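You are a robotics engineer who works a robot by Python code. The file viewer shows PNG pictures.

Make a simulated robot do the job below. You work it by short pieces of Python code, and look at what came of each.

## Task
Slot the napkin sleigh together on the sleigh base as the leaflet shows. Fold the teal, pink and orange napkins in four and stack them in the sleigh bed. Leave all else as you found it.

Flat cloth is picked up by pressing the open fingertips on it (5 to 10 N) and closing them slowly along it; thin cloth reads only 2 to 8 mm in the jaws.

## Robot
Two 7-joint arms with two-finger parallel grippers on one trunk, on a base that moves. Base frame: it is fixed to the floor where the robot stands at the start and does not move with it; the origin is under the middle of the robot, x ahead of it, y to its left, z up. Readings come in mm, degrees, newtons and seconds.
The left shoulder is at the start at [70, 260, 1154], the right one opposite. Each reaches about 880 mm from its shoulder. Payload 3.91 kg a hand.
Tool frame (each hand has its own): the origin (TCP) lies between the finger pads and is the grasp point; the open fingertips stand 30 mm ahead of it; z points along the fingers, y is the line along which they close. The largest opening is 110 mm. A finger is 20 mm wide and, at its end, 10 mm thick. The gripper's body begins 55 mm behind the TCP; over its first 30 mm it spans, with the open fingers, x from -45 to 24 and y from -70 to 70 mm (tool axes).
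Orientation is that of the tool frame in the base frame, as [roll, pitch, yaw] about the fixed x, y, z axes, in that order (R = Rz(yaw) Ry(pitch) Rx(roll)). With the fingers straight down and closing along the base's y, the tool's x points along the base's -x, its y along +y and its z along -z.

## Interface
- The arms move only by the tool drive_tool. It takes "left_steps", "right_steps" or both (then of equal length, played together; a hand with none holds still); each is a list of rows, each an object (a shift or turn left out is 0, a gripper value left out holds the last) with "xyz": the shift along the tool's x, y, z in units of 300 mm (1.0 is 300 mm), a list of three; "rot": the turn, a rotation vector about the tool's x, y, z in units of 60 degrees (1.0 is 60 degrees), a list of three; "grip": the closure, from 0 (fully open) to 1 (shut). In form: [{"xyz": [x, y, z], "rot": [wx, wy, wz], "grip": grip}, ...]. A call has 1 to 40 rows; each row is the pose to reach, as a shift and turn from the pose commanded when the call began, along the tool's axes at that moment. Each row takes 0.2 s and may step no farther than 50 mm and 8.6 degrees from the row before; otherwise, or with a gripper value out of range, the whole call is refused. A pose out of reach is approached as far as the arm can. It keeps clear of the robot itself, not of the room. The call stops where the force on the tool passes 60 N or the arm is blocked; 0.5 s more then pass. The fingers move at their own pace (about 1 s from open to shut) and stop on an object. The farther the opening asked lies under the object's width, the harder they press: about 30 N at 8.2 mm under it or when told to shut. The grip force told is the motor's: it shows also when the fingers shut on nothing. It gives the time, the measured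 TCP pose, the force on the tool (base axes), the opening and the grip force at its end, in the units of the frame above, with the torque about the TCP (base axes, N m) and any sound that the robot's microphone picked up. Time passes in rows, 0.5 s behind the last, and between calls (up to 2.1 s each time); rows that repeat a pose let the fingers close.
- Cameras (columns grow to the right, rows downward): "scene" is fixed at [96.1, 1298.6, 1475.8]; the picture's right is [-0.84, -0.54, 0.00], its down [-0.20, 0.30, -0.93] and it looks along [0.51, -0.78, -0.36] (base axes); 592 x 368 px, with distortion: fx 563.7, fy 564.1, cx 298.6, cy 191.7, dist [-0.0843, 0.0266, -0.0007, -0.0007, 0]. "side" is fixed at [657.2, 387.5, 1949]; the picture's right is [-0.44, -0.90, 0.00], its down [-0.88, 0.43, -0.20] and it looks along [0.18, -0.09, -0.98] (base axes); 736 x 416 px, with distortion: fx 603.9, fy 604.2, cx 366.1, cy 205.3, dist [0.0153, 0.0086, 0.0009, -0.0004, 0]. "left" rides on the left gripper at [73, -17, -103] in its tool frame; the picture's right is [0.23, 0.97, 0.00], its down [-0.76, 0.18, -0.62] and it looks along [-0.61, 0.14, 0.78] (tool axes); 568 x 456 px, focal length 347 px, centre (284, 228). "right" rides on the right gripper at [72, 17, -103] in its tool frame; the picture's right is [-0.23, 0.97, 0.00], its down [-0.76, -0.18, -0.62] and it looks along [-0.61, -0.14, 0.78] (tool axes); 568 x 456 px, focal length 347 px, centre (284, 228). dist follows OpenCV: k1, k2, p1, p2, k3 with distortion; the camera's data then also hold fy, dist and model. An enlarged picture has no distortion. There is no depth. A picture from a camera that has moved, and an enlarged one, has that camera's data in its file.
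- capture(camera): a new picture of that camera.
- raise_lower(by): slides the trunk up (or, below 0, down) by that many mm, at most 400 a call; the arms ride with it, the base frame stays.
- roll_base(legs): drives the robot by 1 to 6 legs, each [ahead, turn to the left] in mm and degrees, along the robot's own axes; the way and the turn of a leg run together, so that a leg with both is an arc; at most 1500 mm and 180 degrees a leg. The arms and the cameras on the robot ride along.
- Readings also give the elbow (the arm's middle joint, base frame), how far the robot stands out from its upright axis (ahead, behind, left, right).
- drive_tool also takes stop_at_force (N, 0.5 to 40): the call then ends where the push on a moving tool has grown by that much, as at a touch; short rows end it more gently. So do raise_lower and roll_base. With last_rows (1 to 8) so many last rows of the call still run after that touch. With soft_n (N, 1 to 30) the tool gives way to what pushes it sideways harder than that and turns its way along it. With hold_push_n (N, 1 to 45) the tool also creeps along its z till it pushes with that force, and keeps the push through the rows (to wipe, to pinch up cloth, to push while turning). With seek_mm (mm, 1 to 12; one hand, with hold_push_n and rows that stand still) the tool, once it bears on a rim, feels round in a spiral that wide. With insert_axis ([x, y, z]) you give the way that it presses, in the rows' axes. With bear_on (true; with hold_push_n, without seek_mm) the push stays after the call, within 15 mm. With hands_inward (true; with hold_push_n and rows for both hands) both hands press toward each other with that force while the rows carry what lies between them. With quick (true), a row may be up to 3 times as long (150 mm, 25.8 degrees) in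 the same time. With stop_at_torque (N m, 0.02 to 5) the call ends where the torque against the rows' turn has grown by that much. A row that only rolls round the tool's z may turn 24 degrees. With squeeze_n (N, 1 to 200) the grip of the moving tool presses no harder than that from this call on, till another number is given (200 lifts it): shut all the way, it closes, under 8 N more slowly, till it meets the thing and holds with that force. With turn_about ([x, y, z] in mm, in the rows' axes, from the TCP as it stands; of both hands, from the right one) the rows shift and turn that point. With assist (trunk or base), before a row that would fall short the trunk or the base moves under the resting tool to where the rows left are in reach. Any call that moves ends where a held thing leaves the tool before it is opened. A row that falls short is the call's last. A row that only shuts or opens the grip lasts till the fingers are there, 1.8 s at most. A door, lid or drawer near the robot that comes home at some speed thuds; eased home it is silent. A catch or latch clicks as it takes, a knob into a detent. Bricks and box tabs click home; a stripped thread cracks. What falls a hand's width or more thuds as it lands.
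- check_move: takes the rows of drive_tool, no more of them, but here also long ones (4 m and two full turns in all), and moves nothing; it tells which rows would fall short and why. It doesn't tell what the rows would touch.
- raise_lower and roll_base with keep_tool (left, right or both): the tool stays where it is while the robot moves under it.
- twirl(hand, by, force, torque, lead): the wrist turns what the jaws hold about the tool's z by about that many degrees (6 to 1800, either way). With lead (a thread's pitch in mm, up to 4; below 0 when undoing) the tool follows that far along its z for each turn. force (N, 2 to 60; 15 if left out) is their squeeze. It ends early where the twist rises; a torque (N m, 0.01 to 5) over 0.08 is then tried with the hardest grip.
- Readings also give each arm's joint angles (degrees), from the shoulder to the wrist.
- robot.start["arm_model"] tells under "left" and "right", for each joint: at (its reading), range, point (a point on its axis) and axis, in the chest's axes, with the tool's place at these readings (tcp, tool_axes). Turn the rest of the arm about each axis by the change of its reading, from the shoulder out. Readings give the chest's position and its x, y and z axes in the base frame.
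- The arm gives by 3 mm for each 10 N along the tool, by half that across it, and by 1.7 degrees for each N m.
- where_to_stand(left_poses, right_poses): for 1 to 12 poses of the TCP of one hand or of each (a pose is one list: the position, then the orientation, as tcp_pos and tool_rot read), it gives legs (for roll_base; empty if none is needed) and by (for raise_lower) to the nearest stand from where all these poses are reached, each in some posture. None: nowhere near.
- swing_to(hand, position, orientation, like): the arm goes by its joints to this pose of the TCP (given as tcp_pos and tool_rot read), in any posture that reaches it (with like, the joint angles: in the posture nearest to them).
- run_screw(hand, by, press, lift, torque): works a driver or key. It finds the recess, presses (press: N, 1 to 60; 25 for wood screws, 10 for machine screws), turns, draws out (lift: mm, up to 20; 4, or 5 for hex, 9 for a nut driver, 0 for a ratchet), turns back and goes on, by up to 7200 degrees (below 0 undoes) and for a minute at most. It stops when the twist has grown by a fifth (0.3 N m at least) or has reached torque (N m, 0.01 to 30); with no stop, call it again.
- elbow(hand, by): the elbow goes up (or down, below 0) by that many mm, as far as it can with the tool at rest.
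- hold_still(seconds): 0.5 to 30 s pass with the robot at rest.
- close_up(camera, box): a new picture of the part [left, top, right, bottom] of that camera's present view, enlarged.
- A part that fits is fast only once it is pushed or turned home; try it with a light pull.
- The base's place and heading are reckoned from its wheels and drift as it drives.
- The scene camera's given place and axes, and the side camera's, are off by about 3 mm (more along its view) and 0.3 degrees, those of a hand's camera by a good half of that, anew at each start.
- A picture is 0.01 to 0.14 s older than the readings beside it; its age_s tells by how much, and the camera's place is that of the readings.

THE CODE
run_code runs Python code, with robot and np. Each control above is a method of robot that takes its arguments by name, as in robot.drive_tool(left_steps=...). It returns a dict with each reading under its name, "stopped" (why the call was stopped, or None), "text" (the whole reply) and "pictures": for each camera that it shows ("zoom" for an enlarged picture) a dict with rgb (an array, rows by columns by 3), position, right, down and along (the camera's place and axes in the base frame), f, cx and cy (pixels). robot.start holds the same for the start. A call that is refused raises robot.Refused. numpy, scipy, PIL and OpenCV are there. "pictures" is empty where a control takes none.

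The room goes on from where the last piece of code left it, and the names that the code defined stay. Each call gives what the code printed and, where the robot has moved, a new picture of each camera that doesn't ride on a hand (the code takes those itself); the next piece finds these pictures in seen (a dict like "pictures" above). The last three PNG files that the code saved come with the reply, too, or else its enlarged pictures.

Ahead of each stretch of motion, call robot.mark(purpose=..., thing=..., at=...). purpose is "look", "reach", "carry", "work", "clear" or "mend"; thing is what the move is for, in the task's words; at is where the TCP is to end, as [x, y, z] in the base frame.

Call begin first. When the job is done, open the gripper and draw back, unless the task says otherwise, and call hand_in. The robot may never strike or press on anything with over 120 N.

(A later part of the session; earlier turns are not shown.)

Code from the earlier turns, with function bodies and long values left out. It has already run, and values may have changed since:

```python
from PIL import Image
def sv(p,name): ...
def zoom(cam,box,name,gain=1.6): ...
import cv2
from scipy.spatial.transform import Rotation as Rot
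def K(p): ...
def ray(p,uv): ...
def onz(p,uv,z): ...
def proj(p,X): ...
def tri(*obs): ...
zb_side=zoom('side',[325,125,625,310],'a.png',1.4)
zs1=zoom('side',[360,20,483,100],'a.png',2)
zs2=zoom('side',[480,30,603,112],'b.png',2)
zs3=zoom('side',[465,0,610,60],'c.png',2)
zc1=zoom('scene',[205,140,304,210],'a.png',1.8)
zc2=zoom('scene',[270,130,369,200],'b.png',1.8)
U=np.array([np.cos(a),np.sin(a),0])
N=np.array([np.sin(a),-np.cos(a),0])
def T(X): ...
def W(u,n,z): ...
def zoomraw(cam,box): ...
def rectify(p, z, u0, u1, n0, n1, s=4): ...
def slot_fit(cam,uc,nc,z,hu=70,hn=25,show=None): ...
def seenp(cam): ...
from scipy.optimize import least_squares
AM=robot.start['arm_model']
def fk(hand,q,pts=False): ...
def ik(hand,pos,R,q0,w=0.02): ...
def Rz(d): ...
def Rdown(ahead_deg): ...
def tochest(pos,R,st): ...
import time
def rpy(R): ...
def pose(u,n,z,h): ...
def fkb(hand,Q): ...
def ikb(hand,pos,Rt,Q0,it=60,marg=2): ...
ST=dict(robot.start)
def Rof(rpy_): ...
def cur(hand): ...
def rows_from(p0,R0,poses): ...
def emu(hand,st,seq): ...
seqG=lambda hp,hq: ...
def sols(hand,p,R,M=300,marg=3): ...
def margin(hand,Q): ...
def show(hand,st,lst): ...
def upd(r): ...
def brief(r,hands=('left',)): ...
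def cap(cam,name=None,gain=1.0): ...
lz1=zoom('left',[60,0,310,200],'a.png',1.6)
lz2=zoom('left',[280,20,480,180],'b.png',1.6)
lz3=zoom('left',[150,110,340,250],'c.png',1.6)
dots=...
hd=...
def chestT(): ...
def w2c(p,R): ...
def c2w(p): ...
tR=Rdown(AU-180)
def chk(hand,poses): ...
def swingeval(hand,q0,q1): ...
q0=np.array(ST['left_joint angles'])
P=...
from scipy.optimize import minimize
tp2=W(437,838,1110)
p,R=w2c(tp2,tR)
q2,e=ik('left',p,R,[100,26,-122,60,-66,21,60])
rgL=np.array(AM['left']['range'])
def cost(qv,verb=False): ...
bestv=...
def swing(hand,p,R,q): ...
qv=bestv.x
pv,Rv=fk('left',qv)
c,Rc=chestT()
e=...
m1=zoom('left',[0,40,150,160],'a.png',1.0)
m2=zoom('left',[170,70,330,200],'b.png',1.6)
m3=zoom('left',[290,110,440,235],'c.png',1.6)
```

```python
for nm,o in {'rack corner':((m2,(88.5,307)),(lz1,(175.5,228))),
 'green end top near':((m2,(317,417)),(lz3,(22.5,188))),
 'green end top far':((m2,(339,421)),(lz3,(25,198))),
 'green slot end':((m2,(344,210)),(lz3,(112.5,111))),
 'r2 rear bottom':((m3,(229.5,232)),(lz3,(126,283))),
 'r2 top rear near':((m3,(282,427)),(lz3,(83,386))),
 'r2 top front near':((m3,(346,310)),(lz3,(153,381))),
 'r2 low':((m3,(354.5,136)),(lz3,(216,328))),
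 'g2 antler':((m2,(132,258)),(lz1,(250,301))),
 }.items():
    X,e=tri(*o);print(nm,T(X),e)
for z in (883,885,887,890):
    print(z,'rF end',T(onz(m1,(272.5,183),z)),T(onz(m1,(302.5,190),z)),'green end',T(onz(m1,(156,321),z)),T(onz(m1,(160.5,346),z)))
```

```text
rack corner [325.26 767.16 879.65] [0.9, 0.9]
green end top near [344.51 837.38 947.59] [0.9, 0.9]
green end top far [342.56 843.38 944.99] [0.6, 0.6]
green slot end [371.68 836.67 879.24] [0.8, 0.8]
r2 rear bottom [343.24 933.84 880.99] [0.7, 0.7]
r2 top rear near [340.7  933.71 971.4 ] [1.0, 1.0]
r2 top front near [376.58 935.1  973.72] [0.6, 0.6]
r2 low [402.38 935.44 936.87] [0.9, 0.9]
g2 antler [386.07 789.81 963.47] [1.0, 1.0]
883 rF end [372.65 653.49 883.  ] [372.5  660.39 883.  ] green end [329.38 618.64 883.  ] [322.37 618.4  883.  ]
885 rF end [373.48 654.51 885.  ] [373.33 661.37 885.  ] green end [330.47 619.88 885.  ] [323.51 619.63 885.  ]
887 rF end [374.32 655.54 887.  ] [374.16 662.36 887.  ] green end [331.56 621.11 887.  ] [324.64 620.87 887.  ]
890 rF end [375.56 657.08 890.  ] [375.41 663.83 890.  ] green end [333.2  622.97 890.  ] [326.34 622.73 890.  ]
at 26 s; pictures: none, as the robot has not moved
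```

```python
from scipy.ndimage import map_coordinates,gaussian_filter
# model frame: origin bed centre on base top, x toward the deer, y toward the wall (left-handed like u,n)
SLOTS={'green':(-98,0,7,121),'yel':(98,0,7,81),'rF':(0,99,101,7),'rN':(0,-99,101,7),'bF':(177,45,37,7),'bN':(177,-45,37,7),'gF':(277,45,37,7),'gN':(277,-45,37,7)}
def m2w(tb,X):
    a_=np.radians(tb[3]);X=np.atleast_2d(X)
    return tb[:3]+X[:,0:1]*np.array([np.cos(a_),np.sin(a_),0])+X[:,1:2]*np.array([np.sin(a_),-np.cos(a_),0])+X[:,2:3]*np.array([0,0,1.])
def w2m(tb,X):
    a_=np.radians(tb[3]);X=np.array(X)-tb[:3]
    return np.stack([X@np.array([np.cos(a_),np.sin(a_),0]),X@np.array([np.sin(a_),-np.cos(a_),0]),X[...,2]],-1)
def slot_edges(names=None,step=4):
    E=[]
    for k,(x,y,lx,ly) in SLOTS.items():
        if names and k not in names: continue
        for s in (-1,1):
            for t in np.linspace(-lx/2+1.2,lx/2-1.2,max(4,int(lx/step))): E.append(((x+t,y+s*ly/2,0),(1,0,0),(0,s,0)))
            for t in np.linspace(-ly/2+1.2,ly/2-1.2,max(4,int(ly/step))): E.append(((x+s*lx/2,y+t,0),(0,1,0),(s,0,0)))
    return [np.array(a_,float) for a_ in zip(*E)]
def edge_obs(p,tb,rad=6,names=None,minc=25,img=None):
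    X,Tn,No=slot_edges(names)
    g=gaussian_filter(np.asarray((img or p)['rgb']).astype(float).mean(2),0.7);h,w=g.shape
    Xw=m2w(tb,X);fr=(Xw-p['position'])@np.array(p['along'])>30
    uv=proj(p,Xw);t=proj(p,m2w(tb,X+Tn*0.2))-uv;o=proj(p,m2w(tb,X+No*0.2))-uv
    t/=np.linalg.norm(t,axis=1)[:,None];nn=np.c_[-t[:,1],t[:,0]];nn*=np.sign((nn*o).sum(1))[:,None]
    out=[];s=np.arange(-rad-3,rad+3.01,0.25)
    for i in range(len(X)):
        if not fr[i] or min(uv[i])<rad+5 or uv[i,0]>w-rad-5 or uv[i,1]>h-rad-5: continue
        pr=np.mean([map_coordinates(g,[uv[i,1]+s*nn[i,1]+k*t[i,1],uv[i,0]+s*nn[i,0]+k*t[i,0]],order=1) for k in (-1,0,1)],0)
        d=pr[8:]-pr[:-8];j=int(np.argmax(d[4:-4]))+4
        if d[j]<minc or j<=5 or j>=len(d)-6: continue
        ww=np.clip(d[j-4:j+5]-d[j]*0.5,0,None);sj=(s[4:-4][j-4:j+5]*ww).sum()/ww.sum()
        out.append((X[i],uv[i]+sj*nn[i],nn[i]))
    return [np.array(a_) for a_ in zip(*out)] if out else None
def pert(p,d,frame=None):
    q=dict(p);A=np.array([p['right'],p['down'],p['along']],float).T
    q['position']=np.array(p['position'])+A@d[:3];A2=A@Rot.from_rotvec(np.radians(d[3:6])).as_matrix()
    q['right'],q['down'],q['along']=A2.T;return q
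def fit_table(obs,tb0,fixz=False):
    def f(x):
        tb=x.copy()
        if fixz: tb[2]=tb0[2]
        return np.concatenate([((proj(p,m2w(tb,e[0]))-e[1])*e[2]).sum(1) for p,e in obs]+[[1e-3*(x[2]-tb0[2])]])
    s=least_squares(f,np.array(tb0,float),loss='soft_l1',f_scale=0.5);return s.x,np.median(np.abs(s.fun))
zsA=zoomraw('side',[490,140,620,300]);zsB=zoomraw('side',[345,150,480,265])
zcA=zoomraw('scene',[240,185,350,255]);zcB=zoomraw('scene',[325,180,440,245])
tbs=np.r_[W(415.2,555.8,882.5),57.0]
for rad in (10,5,3):
    ob=[(p,edge_obs(p,tbs,rad)) for p in (zb_side,zsA,zsB)];tbs,e=fit_table(ob,tbs);print(T(tbs[:3]),tbs[3],e,[len(o[1][0]) for o in ob])
OBside=ob
tbc=np.r_[W(413,553,887),57.0]
for rad in (10,6,3,3):
    ob=[(p,edge_obs(p,tbc,rad)) for p in (zcA,zcB)];tbc,e=fit_table(ob,tbc);print(T(tbc[:3]),tbc[3],e,[len(o[1][0]) for o in ob])
OBscene=ob
tbh=np.r_[W(422.5,557,882),56.3]
for rad in (14,6,3):
    ob=[(p,edge_obs(p,tbh,rad,['green','rF'])) for p in (m1,)];tbh,e=fit_table(ob,tbh);print(T(tbh[:3]),tbh[3],e,[len(o[1][0]) for o in ob])
OBh3=ob
```

```text
[414.57 556.34 882.79] 56.94540465157327 0.13389933531608575 [336, 166, 96]
[414.59 556.34 882.84] 56.94596494141448 0.13719770949444154 [336, 166, 95]
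[414.59 556.34 882.84] 56.94594628856784 0.13522786668730116 [336, 165, 95]
[412.67 551.47 890.49] 56.49304368167576 0.4032410107128581 [159, 223]
[412.53 551.64 890.37] 56.46823282873749 0.3663329032078675 [172, 230]
[412.56 551.6  890.4 ] 56.472368577757656 0.3751675485211953 [175, 230]
[412.56 551.6  890.4 ] 56.47245535562231 0.3741526566103727 [175, 230]
[422.59 556.56 879.34] 56.46745092799035 0.10416532784709209 [44]
[422.58 556.54 879.3 ] 56.45188319688391 0.11634569871611783 [46]
[422.59 556.54 879.3 ] 56.45324448405632 0.11238463598961426 [46]
at 26 s; pictures: 064_zoom.png, 065_zoom.png, 066_zoom.png
```

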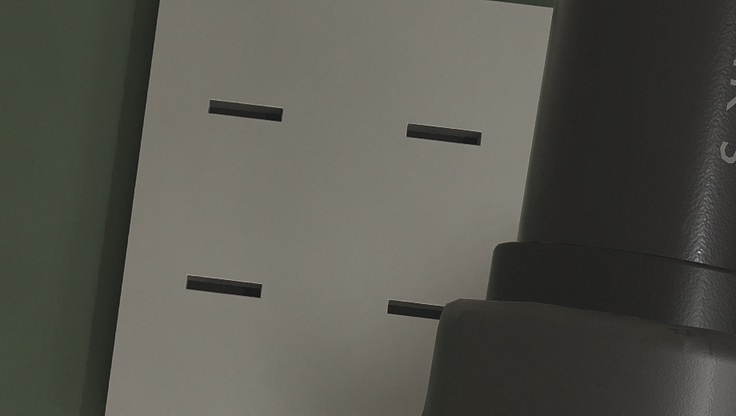

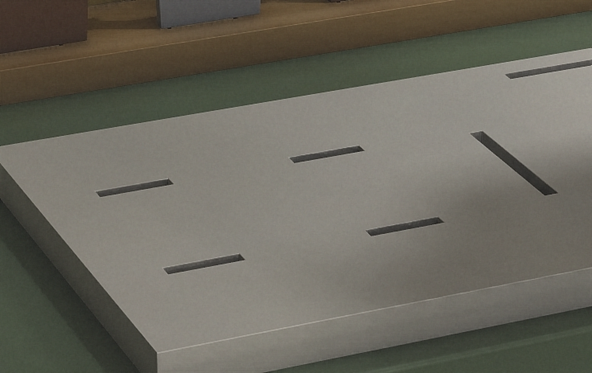

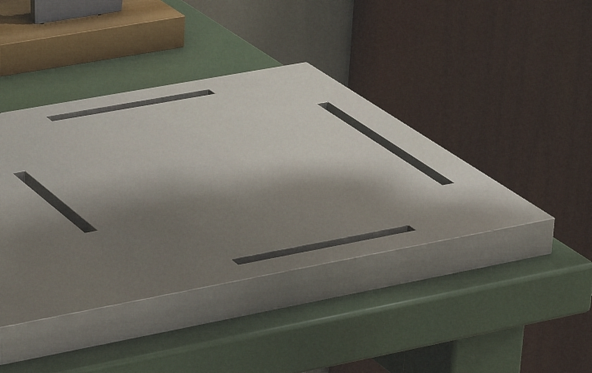

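```python
FP={k:[('side',v[0][0],v[0][1]),('scene',v[1][0],v[1][1])] for k,v in P.items()} if isinstance(P,dict) else {}
FP={
'rack corner F':[('side',zs1,(46,372)),('scene',zc1,(136,324)),('h1',lz2,(520,52))],
'rack corner R':[('h3',m2,(88.5,307)),('h1',lz1,(175.5,228)),('scene',zc2,(524,263))][:2],
'base corner':[('side',zb_side,(652.5,98)),('h1',lz1,(51,62)),('scene',zcB,(306,63))],
'b1 front bot':[('side',zs1,(165,327)),('scene',zc1,(198,294))],
'b1 rear bot':[('side',zs1,(324,345)),('scene',zc1,(303,280)),('h1',lz2,(291,148))],
'b1 tail':[('side',zs1,(354,295)),('scene',zc1,(311,194))],
'b1 neck':[('side',zs1,(212,282)),('scene',zc1,(227,213))],
'g1 front bot':[('side',zs1,(442,360)),('scene',zc1,(377,268)),('h1',lz2,(200,165))],
'g1 rear bot':[('side',zs1,(599,377)),('scene',zc1,(476,255)),('h1',lz2,(74,187))],
'g1 tail':[('side',zs1,(643,327)),('scene',zc1,(486,169)),('h1',lz2,(64,224))],
'g1 neck':[('side',zs1,(502,314)),('scene',zc1,(405,187))],
'g1 antler rear':[('side',zs1,(550,272)),('scene',zc1,(422,114)),('h1',lz2,(159,237))],
'y left bot':[('side',zs1,(124,198)),('scene',zc1,(135,271))],
'y left top':[('side',zs1,(125,158)),('scene',zc1,(135,212)),('h1',lz2,(481,244))],
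'y right top':[('side',zs1,(631,216)),('scene',zc1,(444,171)),('h1',lz2,(90,311))],
'y right bot':[('side',zs1,(616,254)),('h1',lz2,(87,286))],
'y mid':[('side',zs1,(381,164)),('scene',zc1,(292,160))],
'green left bot':[('side',zs2,(85,206)),('scene',zc2,(149,270)),('h1',lz3,(415,62))],
'green right bot':[('side',zs2,(569,262)),('h1',lz3,(60,123))],
'green left top':[('side',zs2,(119,127)),('scene',zc2,(148,155)),('h1',lz3,(417,123))],
'green right top':[('side',zs2,(634,185)),('scene',zc2,(433,120)),('h1',lz3,(22.5,188)),('h3',m2,(317,417))],
'green right top far':[('side',zs2,(634,171)),('h1',lz3,(25,198)),('h3',m2,(339,421))],
'green sh L':[('side',zs2,(244,122)),('scene',zc2,(210,126))],
'green sh R':[('side',zs2,(532,155)),('scene',zc2,(366,105))],
'b2 front bot':[('side',zs2,(103,331)),('scene',zc2,(199,294))],
'b2 rear bot':[('side',zs2,(257,349)),('scene',zc2,(294,282))],
'g2 front bot':[('side',zs2,(376,362)),('scene',zc2,(361,270))],
'g2 rear bot':[('side',zs2,(531,380)),('scene',zc2,(452,257))],
'g2 tail':[('side',zs2,(596,334)),('scene',zc2,(464,176)),('h3',m2,(142,330))],
'r2 top L':[('side',zs3,(597,63)),('scene',zc2,(307,37)),('h3',m3,(346,310)),('h1',lz3,(153,381))],
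'r2 top R':[('side',zs3,(701,77)),('scene',zc2,(362,36)),('h3',m3,(282,427)),('h1',lz3,(83,386))],
'r2 low R':[('side',zs3,(492,107)),('scene',zc2,(270,101)),('h3',m3,(354.5,136)),('h1',lz3,(216,328))],
'r2 low L':[('side',zs3,(190,93)),('h1',lz3,(421,285))],
'r2 rear bot':[('side',zs3,(604,204)),('h3',m3,(229.5,232)),('h1',lz3,(126,283))],
'r1 top L':[('side',zs3,(94,135)),('scene',zc2,(72,91)),('h1',lz3,(494,243))],
'r1 top R':[('side',zs3,(200,149)),('scene',zc2,(134,90)),('h1',lz3,(411,250))],
'r1 rear bot':[('side',zs2,(119,90)),('h1',lz3,(414,156))],
}
for k,(p,a_,b_) in dots.items():
    FP[k+' dotF']=[('side',p,a_),('h1',hd[k][0],hd[k][1])];FP[k+' dotR']=[('side',p,b_),('h1',hd[k][0],hd[k][2])]
EO=[('side',p,e) for p,e in OBside]+[('scene',p,e) for p,e in OBscene]+[('h3',p,e) for p,e in OBh3]
def BA(EO,FP,hands,x0=None):
    names=list(FP);nh=len(hands)
    def cams(x):
        d={'side':x[4:10],'scene':x[10:16]}
        for i,h in enumerate(hands): d[h]=x[16:22]+x[22+6*i:28+6*i]
        return d
    o=22+6*nh
    def f(x):
        tb=x[:4];d=cams(x);res=[]
        for c,p,e in EO:
            res.append(((proj(pert(p,d[c]),m2w(tb,e[0]))-e[1])*e[2]).sum(1)/0.3/np.sqrt(max(1,len(e[0])/40)))
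        for i,k in enumerate(names):
            X=m2w(tb,x[o+3*i:o+3*i+3])
            for c,p,uv in FP[k]: res.append((proj(pert(p,d[c]),X)[0]-uv)/1.0)
            if 'dot' in k or 'bot' in k or 'rack corner' in k: res.append([(x[o+3*i+2]-x[-1])/0.3])
            if k=='base corner': res.append([x[o+3*i+2]/0.1])
        res.append(x[4:16]/np.tile([15,15,15,1,1,1],2));res.append(x[16:22]/[1.7,1.7,2,.17,.17,.17])
        res.append(x[22:o]/np.tile([.5,.5,.5,.1,.1,.1],nh))
        return np.concatenate(res)
    xx=np.zeros(o+3*len(names)+1);xx[:4]=tbh
    for i,k in enumerate(names):
        X=tri(*[(p,uv) for c,p,uv in FP[k]][:2])[0];xx[o+3*i:o+3*i+3]=w2m(tbs,X)
    s=least_squares(f,xx,loss='soft_l1',max_nfev=25,x_scale='jac')
    return s.x,cams(s.x),{k:s.x[o+3*i:o+3*i+3] for i,k in enumerate(names)},s
t0=time.time();x,CD,MP,s=BA(EO,FP,['h1','h3']);print(time.time()-t0,np.median(np.abs(s.fun)),np.abs(s.fun).max())
TB=x[:4].copy();HE=x[16:22].copy();print('table',T(TB[:3]),TB[3],'HE',HE,'rack z',x[-1]);print(CD)
for k,v in MP.items(): print(k,v)
```

```text
18.392887830734253 0.627985973190877 215.50947313015058
table [422.49 556.54 879.59] 56.689994920719464 HE [ 0.   -0.02 -0.01  0.    0.   -0.01] rack z 15.526370080744444
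{'side': array([-3.52, -0.75,  4.  ,  0.04, -0.19,  0.18]), 'scene': array([ -6.31,   4.11, -20.03,  -0.14,  -0.21,   0.65]), 'h1': array([ 0.23, -1.05, -3.56,  0.13,  0.06, -0.32]), 'h3': array([-0.  , -0.02,  0.01,  0.  ,  0.  , -0.01])}
rack corner F [331.63 206.45  10.14]
rack corner R [-95.71 211.27   2.98]
base corner [-125.03  117.22   -0.02]
b1 front bot [291.67 226.62  13.78]
b1 rear bot [234.62 227.95  11.66]
b1 tail [227.58 227.26  57.48]
b1 neck [275.79 227.27  54.34]
g1 front bot [193.34 227.4   12.18]
g1 rear bot [136.26 227.99  11.26]
g1 tail [129.12 228.3   56.92]
g1 neck [176.46 228.61  53.49]
g1 antler rear [165.68 227.68  93.75]
y left bot [311.84 273.99  13.13]
y left top [310.92 274.31  44.39]
y right top [134.8  275.53  41.28]
y right bot [136.27 263.37  35.06]
y mid [223.05 274.39  61.47]
green left bot [104.   274.94  12.38]
green right bot [-91.66 302.22 -45.52]
green left top [104.62 274.68  77.89]
green right top [-74.09 277.72  72.8 ]
green right top far [-97.57 304.34  27.96]
green sh L [ 63.82 276.81  87.34]
green sh R [-34.9  277.04  86.92]
b2 front bot [ 93.99 226.91  13.99]
b2 rear bot [ 35.53 228.26  11.01]
g2 front bot [ -7.95 228.59  11.13]
g2 rear bot [-63.71 228.94   9.93]
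g2 tail [-70.41 230.44  53.65]
r2 top L [-38.8  370.67 103.9 ]
r2 top R [-75.88 373.29  98.06]
r2 low R [-14.14 371.63  66.74]
r2 low L [ 98.97 339.11 107.54]
r2 rear bot [-81.28 381.56  -8.47]
r1 top L [129.58 321.75 105.53]
r1 top R [ 92.94 323.09 100.12]
r1 rear bot [102.31 287.3   80.18]
b1 dotF [286.81 227.51  26.3 ]
b1 dotR [248.24 225.82  15.52]
g1 dotF [188.15 224.94  16.37]
g1 dotR [150.59 223.99  17.58]
yel dotF [262.09 271.44  17.5 ]
yel dotR [182.11 268.72  23.38]
r1 dotF [251.91 315.91  22.35]
r1 dotR [152.74 308.2   37.33]
green dotF [ 81.29 260.69  39.54]
green dotR [-64.03 301.49 -44.49]
b2 dotF [ 90.51 224.34  18.19]
b2 dotR [ 53.59 224.3   17.4 ]
g2 dotF [-17.61 239.92 -18.65]
g2 dotR [-55.4  238.37 -13.06]
at 26 s; pictures: none, as the robot has not moved
```

```python
_proj=proj
def proj(p,X):
    if p.get('dist',None) is not None: return _proj(p,X)
    X=np.atleast_2d(np.array(X,float))-p['position'];z=X@p['along']
    return np.stack([p['cx']+p['f']*(X@p['right'])/z,p['cy']+p.get('fy',p['f'])*(X@p['down'])/z],1)
def BA(EO,FP,hands,tb0,loss='soft_l1'):
    names=list(FP);nh=len(hands);o=22+6*nh
    def cams(x):
        d={'side':x[4:10],'scene':x[10:16]}
        for i,h in enumerate(hands): d[h]=x[16:22]+x[22+6*i:28+6*i]
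        return d
    grp={}
    for i,k in enumerate(names):
        for c,p,uv in FP[k]: grp.setdefault(id(p),[c,p,[],[]]);grp[id(p)][2].append(i);grp[id(p)][3].append(uv)
    onr=[i for i,k in enumerate(names) if 'dot' in k or 'bot' in k or 'rack corner' in k]
    ib=names.index('base corner')
    def f(x):
        tb=x[:4];d=cams(x);res=[];Xm=x[o:-1].reshape(-1,3);Xw=m2w(tb,Xm)
        for c,p,ii,uv in grp.values(): res.append((proj(pert(p,d[c]),Xw[ii])-np.array(uv)).ravel())
        for c,p,e in EO:
            res.append(((proj(pert(p,d[c]),m2w(tb,e[0]))-e[1])*e[2]).sum(1)/0.3/np.sqrt(max(1,len(e[0])/40)))
        res.append((Xm[onr,2]-x[-1])/0.3);res.append([Xm[ib,2]/0.1])
        res.append(x[4:16]/np.tile([15,15,15,1,1,1],2));res.append(x[16:22]/[1.7,1.7,2,.17,.17,.17])
        res.append(x[22:o]/np.tile([.5,.5,.5,.1,.1,.1],nh))
        return np.concatenate(res)
    xx=np.zeros(o+3*len(names)+1);xx[:4]=tb0
    for i,k in enumerate(names):
        X=tri(*[(p,uv) for c,p,uv in FP[k]][:2])[0];xx[o+3*i:o+3*i+3]=w2m(tbs,X)
    s=least_squares(f,xx,method='lm');s=least_squares(f,s.x,loss=loss,max_nfev=20)
    return s.x,cams(s.x),{k:s.x[o+3*i:o+3*i+3] for i,k in enumerate(names)},s
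t0=time.time();x,CD,MP,s=BA(EO,FP,['h1','h3'],tbh);print(time.time()-t0,np.median(np.abs(s.fun)),np.abs(s.fun).max())
TB=x[:4].copy();HE=x[16:22].copy();print('table',T(TB[:3]),TB[3],'HE',HE,'rack z',x[-1]);print(CD)
for k,v in MP.items(): print(k,v)
```

```text
1.26871919631958 0.1982538654360798 5.264631273300893
table [423.64 556.77 881.58] 56.476725097103305 HE [ 0.54 -0.7  -0.77 -0.07 -0.1  -0.17] rack z 0.27126013753099537
{'side': array([-6.51, -1.99,  0.53,  0.08, -0.12,  0.46]), 'scene': array([-14.02,   0.04,  -0.05,  -0.32,   0.06,  -0.08]), 'h1': array([ 0.5 , -0.57, -1.13, -0.07, -0.09, -0.27]), 'h3': array([ 0.62, -0.89, -0.48, -0.08, -0.15, -0.13])}
rack corner F [332.78 210.87   0.08]
rack corner R [-96.   211.06   0.23]
base corner [-122.86  116.74   -0.01]
b1 front bot [292.32 233.14   0.38]
b1 rear bot [234.51 233.07   0.3 ]
b1 tail [227.7  232.37  48.5 ]
b1 neck [276.52 232.53  45.  ]
g1 front bot [192.03 232.75   0.37]
g1 rear bot [134.69 232.7    0.17]
g1 tail [127.61 232.74  48.44]
g1 neck [175.66 233.08  44.85]
g1 antler rear [164.72 232.46  84.74]
y left bot [312.97 280.87   0.29]
y left top [312.17 279.9   34.39]
y right top [133.4  280.59  32.53]
y right bot [133.51 280.85   0.29]
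y mid [223.27 280.2   51.61]
green left bot [102.33 281.02   0.32]
green right bot [-76.89 280.73   0.26]
green left top [103.2  279.76  69.34]
green right top [-76.71 281.19  66.45]
green right top far [-77.34 286.99  65.12]
green sh L [ 62.84 281.02  80.81]
green sh R [-36.35 280.78  81.  ]
b2 front bot [ 91.72 232.85   0.38]
b2 rear bot [ 34.72 232.55   0.23]
g2 front bot [ -8.69 233.02   0.33]
g2 rear bot [-65.75 232.81   0.26]
g2 tail [-72.61 232.99  47.93]
r2 top L [-41.71 377.21  94.83]
r2 top R [-78.6  377.41  91.34]
r2 low R [-16.87 377.47  57.83]
r2 low L [ 89.73 371.38  55.15]
r2 rear bot [-76.7  377.18   0.23]
r1 top L [128.28 328.31  95.82]
r1 top R [ 91.17 329.1   91.79]
r1 rear bot [ 93.67 329.08   0.27]
b1 dotF [287.29 232.12   0.26]
b1 dotR [249.19 231.96   0.28]
g1 dotF [187.49 231.84   0.3 ]
g1 dotR [149.06 232.01   0.28]
yel dotF [264.32 280.11   0.25]
yel dotR [182.17 280.08   0.25]
r1 dotF [254.29 327.95   0.26]
r1 dotR [152.03 328.32   0.26]
green dotF [ 74.22 280.04   0.27]
green dotR [-47.96 280.15   0.28]
b2 dotF [ 87.34 232.17   0.26]
b2 dotR [ 49.29 232.1    0.27]
g2 dotF [-12.39 231.89   0.26]
g2 dotR [-51.1  231.82   0.27]
at 26 s; pictures: none, as the robot has not moved
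```

```python
from scipy.spatial.transform import Slerp
def Mw(x,y,z): return m2w(TB,np.array([x,y,z],float))[0]
def Mm(X): return w2m(TB,X)
def RM(rel): return Rdown(TB[3]+rel)     # rel=-180: camera toward the deer end; rel=90: camera toward the wall
def gw(w): return float(np.clip(1-w/110.,0,1))
def dense(p0,R0,g0,wps,rad=25):
    # wps: (pos,R,grip) ; returns dense polyline with rounded corners
    Ps=[np.array(p0,float)]+[np.array(w[0],float) for w in wps];Rs=[R0]+[w[1] for w in wps]
    Gs=[g0]
    for w in wps: Gs.append(Gs[-1] if len(w)<3 or w[2] is None else w[2])
    n=len(Ps);L=[max(np.linalg.norm(Ps[i+1]-Ps[i]),np.degrees(Rot.from_matrix(Rs[i].T@Rs[i+1]).magnitude())*5.5,1e-3) for i in range(n-1)]
    S=np.r_[0,np.cumsum(L)];sl=Slerp(S,Rot.from_matrix(np.array(Rs)));Pa=np.array(Ps)
    def at(s):
        s=np.clip(s,0,S[-1]);lin=lambda t:np.array([np.interp(t,S,Pa[:,k]) for k in range(3)])
        p=lin(s)
        for i in range(1,n-1):
            r_=min(rad,L[i-1]/2,L[i]/2)
            if abs(s-S[i])<r_:
                t=(s-S[i]+r_)/(2*r_);p=(1-t)**2*lin(S[i]-r_)+2*t*(1-t)*Pa[i]+t*t*lin(S[i]+r_)
        return p,sl(s).as_matrix(),float(np.interp(s,S,Gs))
    return at,S[-1]
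def profile(L,v,acc=14,vend=None):
    # row distances with ease in/out
    for n in range(1,400):
        k=np.arange(n);d=np.minimum(v,np.minimum(acc*(k+0.8),(acc if vend is None else vend)*(n-k-0.3)))
        if d.sum()>=L: return np.cumsum(d*L/d.sum())
GR={'left':0.0,'right':0.0}
def plan(hand,wps,v=42,rad=25,acc=14,vend=None):
    p0,R0=cur(hand);at,L=dense(p0,R0,GR[hand],wps,rad)
    return [at(s) for s in profile(L,v,acc,vend)]
def chkp(hand,poses):
    p0,R0=cur(hand);idx=np.unique(np.linspace(0,len(poses)-1,min(40,len(poses))).round().astype(int))
    return robot.check_move(**{hand+'_steps':rows_from(p0,R0,[poses[i] for i in idx])})['text']
def run(hand,poses,**kw):
    p0,R0=cur(hand);assert len(poses)<=40,len(poses)
    r=upd(robot.drive_tool(**{hand+'_steps':rows_from(p0,R0,poses)},**kw))
    gs=[p[2] for p in poses if len(p)>2 and p[2] is not None]
    if gs: GR[hand]=gs[-1]
    return r
def go(hand,wps,v=42,rad=25,acc=14,vend=None,**kw): return run(hand,plan(hand,wps,v,rad,acc,vend),**kw)
def mark(purpose,thing,at): robot.mark(purpose=purpose,thing=thing,at=[float(x) for x in at])
def bm(r,hand='left'):
    p,R=cur(hand);F=np.array(r[hand+'_contact_force']);a_=np.radians(TB[3])
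    Fm=np.array([F@[np.cos(a_),np.sin(a_),0],F@[np.sin(a_),-np.cos(a_),0],F[2]])
    rp=np.array(r[hand+'_tool_rot'])
    extra={k:v for k,v in r.items() if k not in robot.start and k!='pictures'}
    print(f"t={r['time']} stop={r['stopped']} M{Mm(p)} rpy{rp} F{Fm} Tq{np.array(r[hand+'_wrist_torque'])} w{r[hand+'_width']} g{r[hand+'_grip_force']} q{np.round(r[hand+'_joint angles']).astype(int)} chest{r['chest position'][2]}",extra if extra else '')
RP=RM(-180);RQ=RM(90)
seq=[(Mw(13.1,283.9,125),RP),(Mw(13.1,283.9,65),RP),(Mw(13.1,283.9,190),RP),(Mw(-40,140,190),RM(-225)),(Mw(-98,0,130),RQ),(Mw(-98,0,65),RQ),(Mw(-98,0,150),RQ),(Mw(100,200,170),RM(-200)),(Mw(223,283.9,130),RP),(Mw(223,283.9,50),RP),(Mw(223,283.9,170),RP),(Mw(98,0,130),RQ),(Mw(98,0,50),RQ)]
print(chk('left',seq))
```

```text
every row is in reach
at 26 s; pictures: scene, side
```

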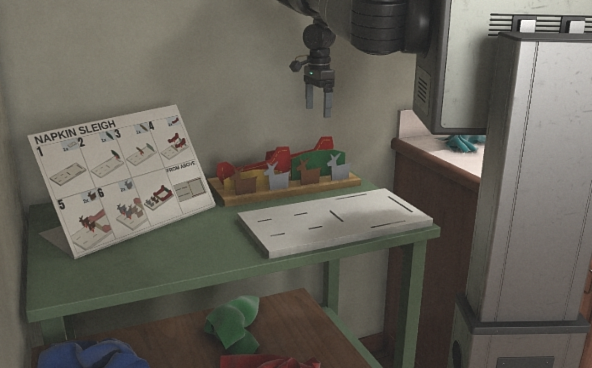

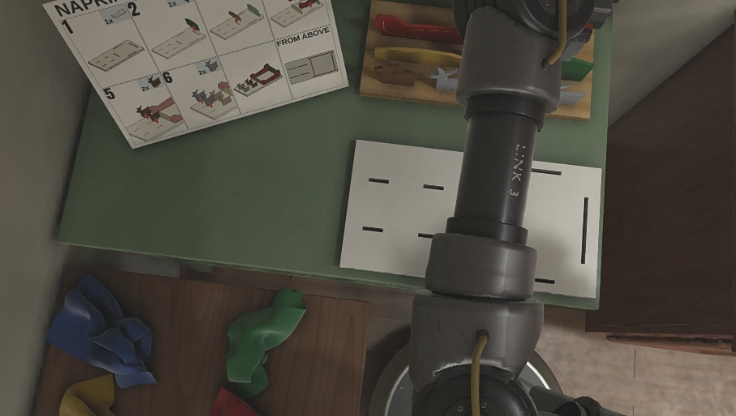

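```python
mark('reach','green sleigh back',Mw(13.1,283.9,65))
ps=plan('left',[(Mw(13.1,283.9,140),RP),(Mw(13.1,283.9,66),RP)],v=22,acc=8)
ps=[(p,R,gw(28)) for p,R,g in ps];print(len(ps))
r=run('left',ps);bm(r)
def hcap(name=None,gain=1.4,box=None,hand='left'):
    p=cap(hand,name,gain) if box is None else zoom(hand,box,name or 'tmp.png',gain)
    return p
def overlay(p,segs,name,gain=1.5,col=(255,0,255),scale=1):
    im=np.clip(np.asarray(p['rgb']).astype(float)*gain,0,255).astype('uint8').copy()
    if scale!=1: im=cv2.resize(im,None,fx=scale,fy=scale,interpolation=cv2.INTER_CUBIC)
    for sg in segs:
        sg=np.array(sg,float)
        pts=np.concatenate([np.linspace(sg[i],sg[i+1],12) for i in range(len(sg)-1)])
        pts=pts[(pts-p['position'])@p['along']>10]
        for q in (proj(p,pts)+0.5)*scale-0.5:
            if abs(q).max()<1e4: cv2.circle(im,(int(round(q[0]*16)),int(round(q[1]*16))),12,col,-1,cv2.LINE_AA,4)
    Image.fromarray(im).save(name)
G1=cap('left')
gtop=[(-76.9,0),(-76.9,67),(-36.5,81),(13,84),(62.8,81),(102.8,67),(102.8,0),(-76.9,0)]
segs=[[Mw(x,y,z) for x,z in gtop] for y in (280.9,286.9)]
overlay(pert(G1,HE),segs,'a.png')
G1z=zoomraw('left',[200,0,390,290]);overlay(pert(G1z,HE),segs,'b.png',scale=1.5)
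```

```text
10
t=28.1 stop=None M[ 12.54 283.99  65.92] rpy[179.7   0.1  56.4] F[ 0.14  0.03 -0.1 ] Tq[-0.01  0.01 -0.01] w27.7 g0.1 q[  81   19 -123   41  -58   20   53] chest1389.7 {"left joints allow a turn about the tool's z of": [240.0, -150.0]}
at 28 s; pictures: scene, side, a.png, b.png
```

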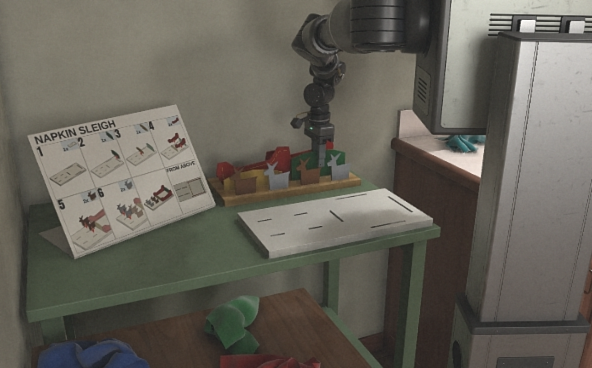

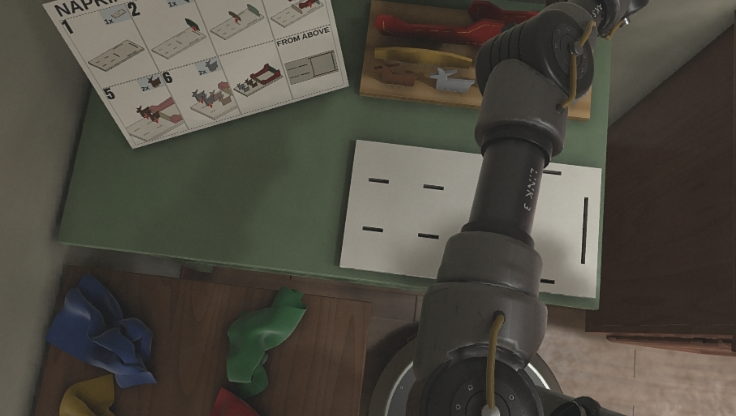

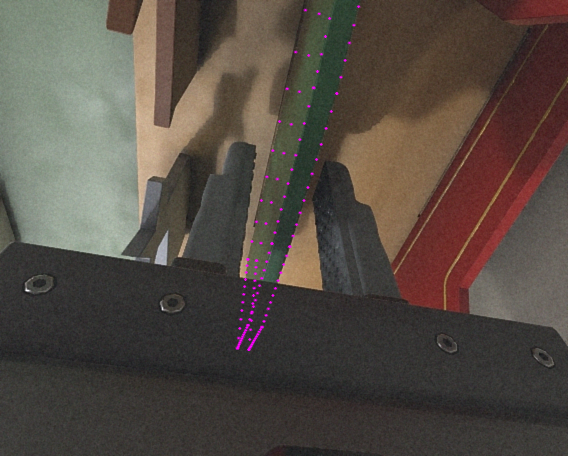

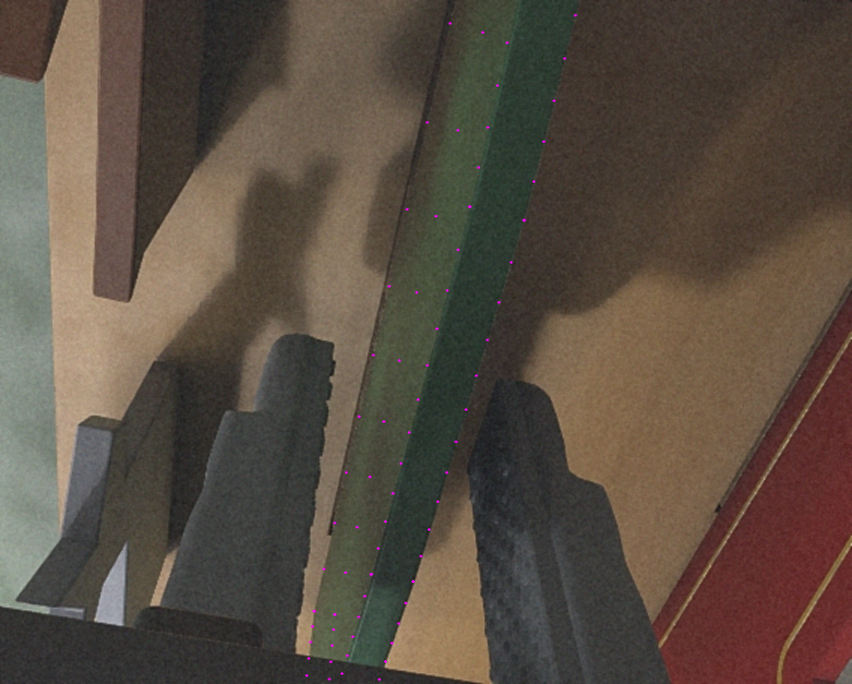

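```python
def grip(hand,g,n=1,**kw):
    r=upd(robot.drive_tool(**{hand+'_steps':[{'grip':float(g)}]*n},**kw));GR[hand]=g;return r
r=grip('left',1.0);bm(r)
PK=cur('left');G2=cap('left');G2z=zoomraw('left',[200,0,390,290])
mark('carry','green sleigh back',Mw(-98,0,66))
p,R=cur('left')
r=go('left',[(p+[0,0,30],R)],v=8,acc=4,stop_at_force=15);bm(r)
G3z=zoomraw('left',[200,0,390,290]);sv(G3z,'a.png')
zoom('scene',[270,120,369,200],'b.png',1.8)
```

```text
t=28.9 stop=None M[ 12.62 283.57  65.52] rpy[179.9   0.1  56.4] F[ 0.09 -1.5  -0.1 ] Tq[0.02 0.08 0.  ] w5.3 g30.1 q[  81   19 -123   41  -58   20   53] chest1389.7 {'left_mean force': [-0.62, 0.46, -0.02], 'right_mean force': [0.05, 0.02, -0.03], "left joints allow a turn about the tool's z of": [240.0, -150.0]}
t=30.7 stop=None M[ 13.48 283.61  95.62] rpy[179.8   0.1  56.5] F[ 0.14  0.03 -0.9 ] Tq[-0.02  0.01  0.01] w5.3 g30.1 q[  84   22 -121   47  -61   18   54] chest1389.7 {"left joints allow a turn about the tool's z of": [240.0, -150.0]}
at 31 s; pictures: scene, side, a.png, b.png
```

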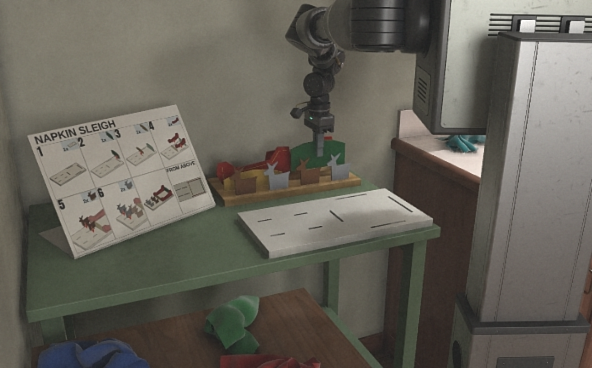

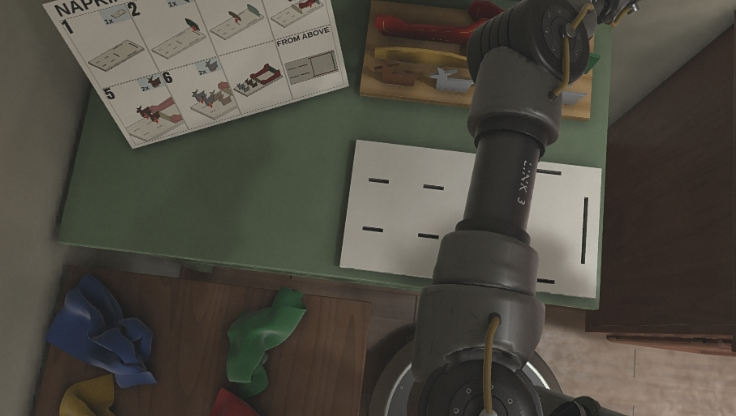

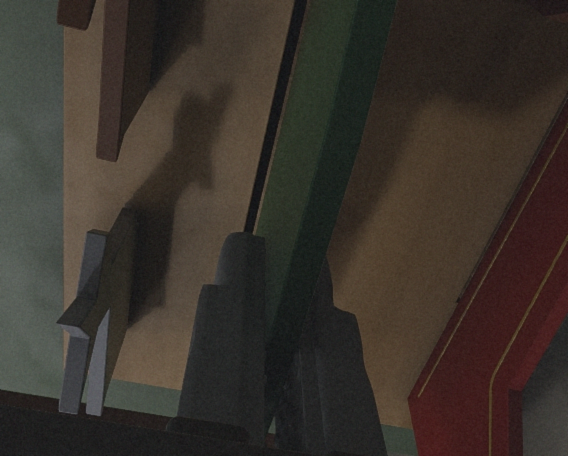

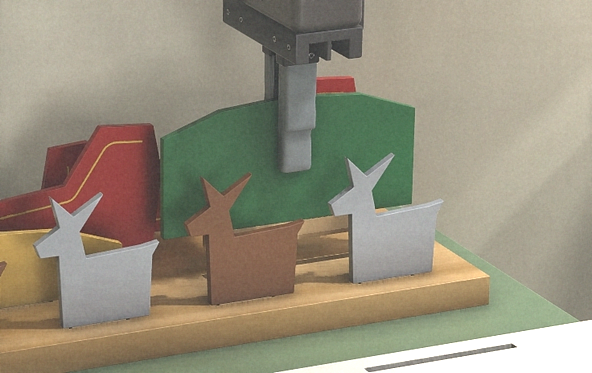

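```python
p,R=cur('left')
ps=plan('left',[(Mw(13.3,283.7,192),RP),(Mw(-5,200,192),RM(-195)),(Mw(-98,0,150),RQ),(Mw(-98,0,96),RQ)],v=40,rad=20,acc=12,vend=8)
print(len(ps),chkp('left',ps))
r=run('left',ps);bm(r)
H1=cap('left','a.png',1.0)
zc=zoom('scene',[355,135,454,225],'b.png',1.5)
zs=zoom('side',[520,150,660,300],'c.png',1.5)
```

```text
20 every row is in reach
t=35.0 stop=None M[-97.66  -0.23  96.72] rpy[179.9   0.  -33.5] F[-0.03  0.14 -0.7 ] Tq[0.01 0.01 0.01] w5.3 g29.8 q[  89   14 -122  108  -59  -11   25] chest1389.6 {"left joints allow a turn about the tool's z of": [200.0, -150.0]}
at 35 s; pictures: scene, side, a.png, b.png, c.png
```

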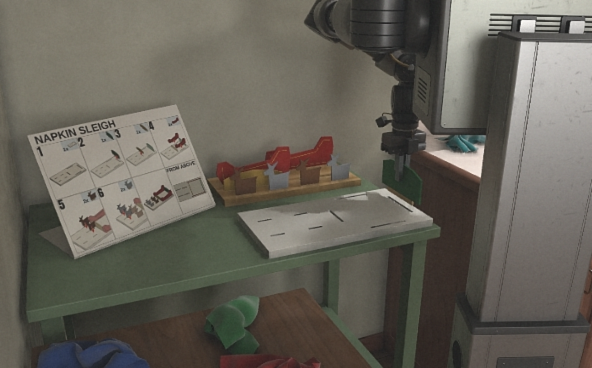

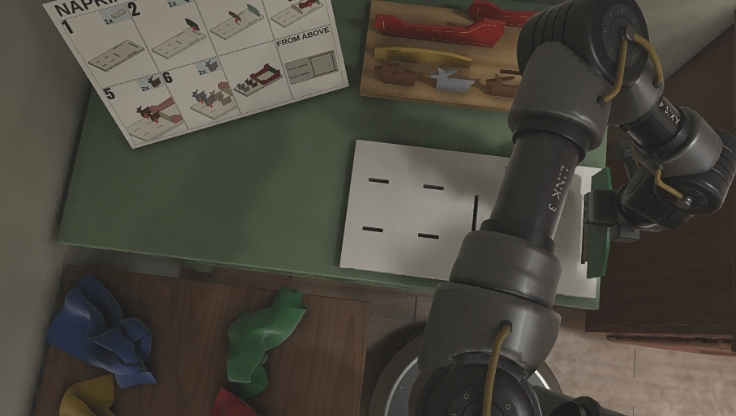

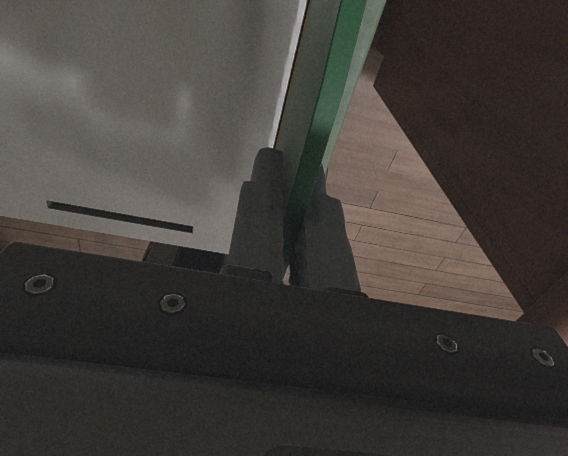

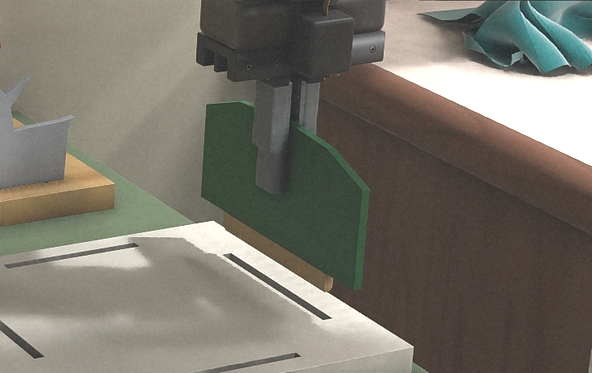

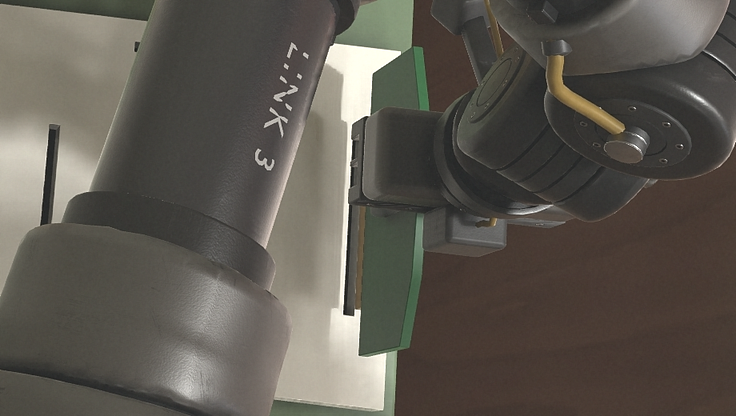

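```python
def SD(p): return pert(p,CD['side'])
def SC(p): return pert(p,CD['scene'])
def HC(p): return pert(p,HE)
def slotsegs(names=None):
    return [[Mw(x+a_*lx/2,y+b_*ly/2,0) for a_,b_ in ((-1,-1),(1,-1),(1,1),(-1,1),(-1,-1))] for k,(x,y,lx,ly) in SLOTS.items() if names is None or k in names]
def held(hand,outline,x0,z0,th=3):
    # outline (along plate x, height) ; tab centre at tool x = x0 ; plate's foot at tool z = z0
    p,R=cur(hand);return [[p+R@np.array([x0+x,y,z0-z]) for x,z in outline] for y in (-th,th)]
GO=[(-60,0),(-90,0),(-90,67),(-49.5,81),(0,84),(49.5,81),(90,67),(90,0),(60,0),(60,-14),(-60,-14),(-60,0)]
hz=zoomraw('left',[20,0,340,260]);e=edge_obs(HC(hz),TB,6,['rN'],10)
tb1,er=fit_table([(HC(hz),e)],TB,fixz=True);print('hand fit',Mm(tb1[:3]),tb1[3]-TB[3],er,len(e[0]))
sg=held('left',GO,0.4,65.5)+slotsegs(['green','rN'])
zs=zoomraw('side',[540,215,663,290]);overlay(SD(zs),sg,'a.png',scale=1.5)
zc=zoomraw('scene',[360,155,459,217]);overlay(SC(zc),sg,'b.png',scale=2)
hz2=zoomraw('left',[240,0,400,170]);overlay(HC(hz2),sg,'c.png',scale=2,gain=1.8)
```

```text
hand fit [ 0.37 -0.06  0.  ] 0.14438031998037815 0.0506981025746136 58
at 35 s; pictures: a.png, b.png, c.png
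```

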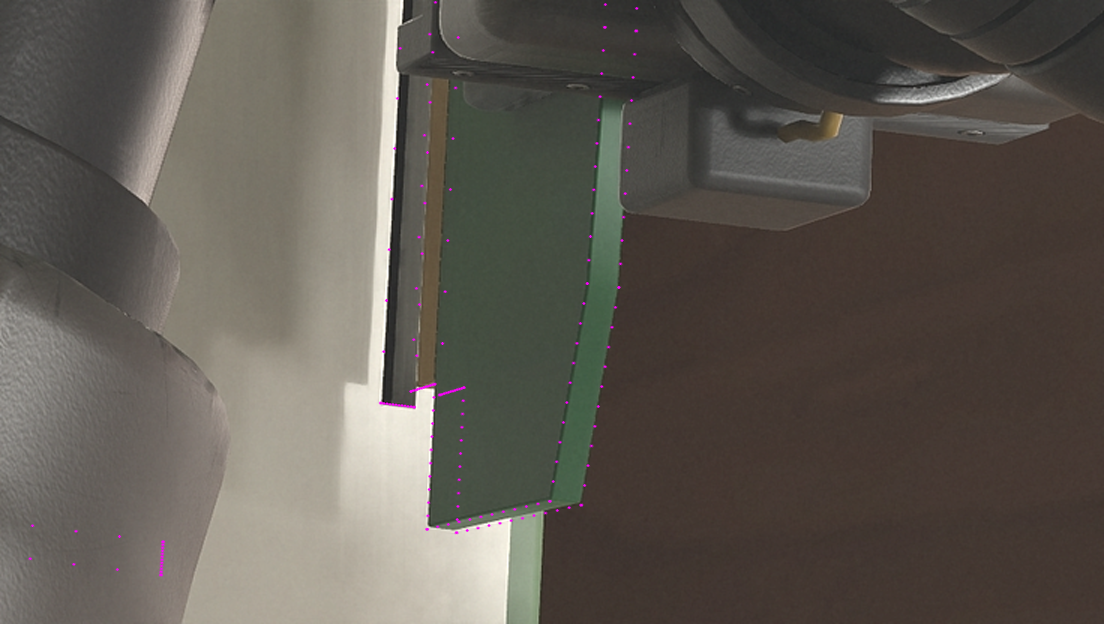

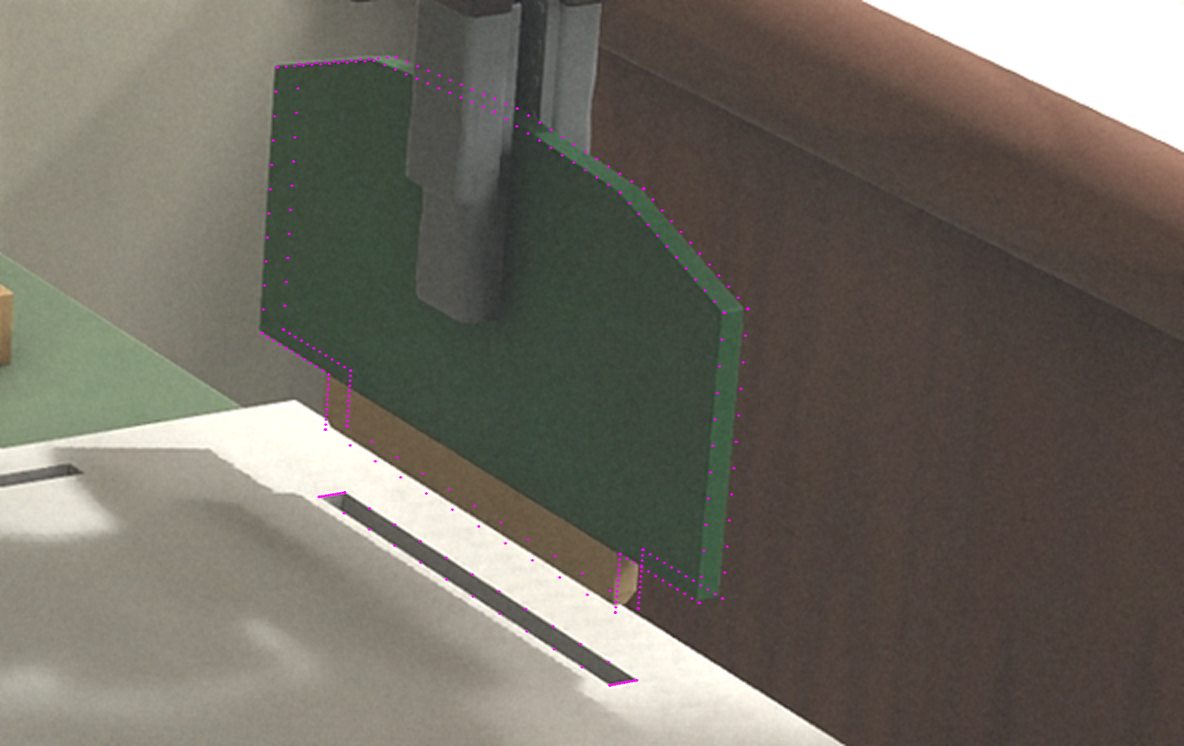

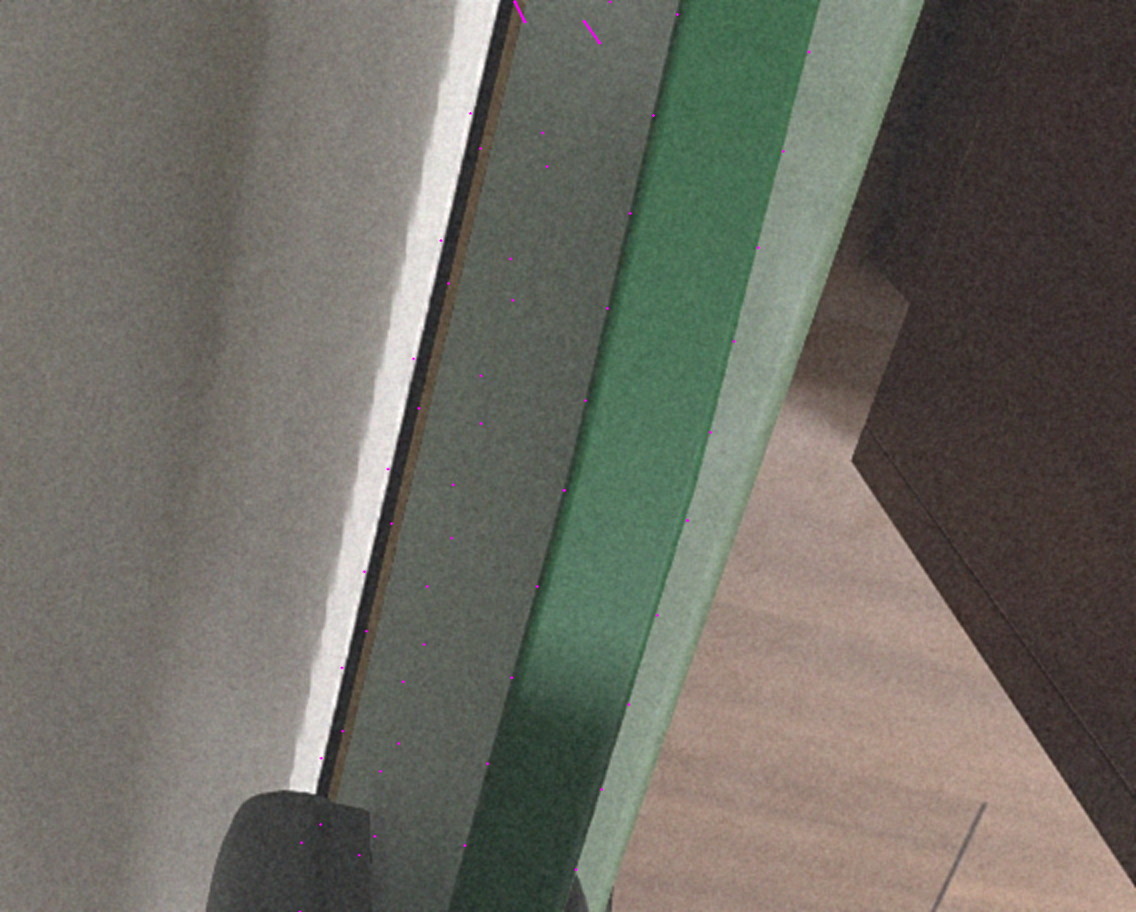

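```python
mark('work','green sleigh back',Mw(-97.6,-0.5,65.5))
r=go('left',[(Mw(-97.7,-0.6,85),RQ),(Mw(-97.7,-0.6,64),RQ)],v=4,acc=4,stop_at_force=8);bm(r);print(r['text'])
zc=zoomraw('scene',[360,160,459,222]);overlay(SC(zc),held('left',GO,0.4,65.5),'b.png',scale=2)
```

```text
t=37.2 stop=None M[-98.19  -0.84  65.42] rpy[179.9   0.  -33.5] F[ 0.   -1.08  3.6 ] Tq[-0.08 -0.12  0.01] w5.3 g30.0 q[  85   14 -123  104  -57  -13   22] chest1389.6 {"left joints allow a turn about the tool's z of": [200.0, -160.0]}
time: 37.2
left_tcp_pos: [642.7, -28.6, 947.0]
left_tool_rot: [179.9, 0.0, -33.5]
left_contact_force: [-0.9, 0.6, 3.6]
left_wrist_torque: [-0.08, -0.12, 0.01]
left_width: 5.3
left_grip_force: 30.0
left_joint angles: [85.3, 13.8, -123.4, 104.4, -57.2, -12.6, 21.9]
left_elbow: [812.0, 71.0, 1342.0]
right_tcp_pos: [425.4, -101.3, 1340.4]
right_tool_rot: [180.0, 0.0, 122.9]
right_contact_force: [-0.1, -0.1, 0.1]
right_wrist_torque: [0.01, -0.02, 0.0]
right_width: 110.0
right_grip_force: 0.0
right_joint angles: [154.8, 7.8, -129.3, 125.1, -31.6, 39.3, -154.6]
right_elbow: [193.0, -101.0, 1724.0]
left joints allow a turn about the tool's z of: [200.0, -160.0]
trunk travel left (down, up): [-901.0, 39.0]
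robot x, y, heading: [302.0, 263.5, -56.8]
stands out: [520.0, 280.0, 400.0, 370.0]
chest position: [298.7, 264.0, 1389.6]
chest axes: [[0.5441, -0.839, 0.0002], [0.839, 0.5441, 0.0001], [-0.0002, 0.0002, 1.0]]
at 37 s; pictures: scene, side, b.png
```

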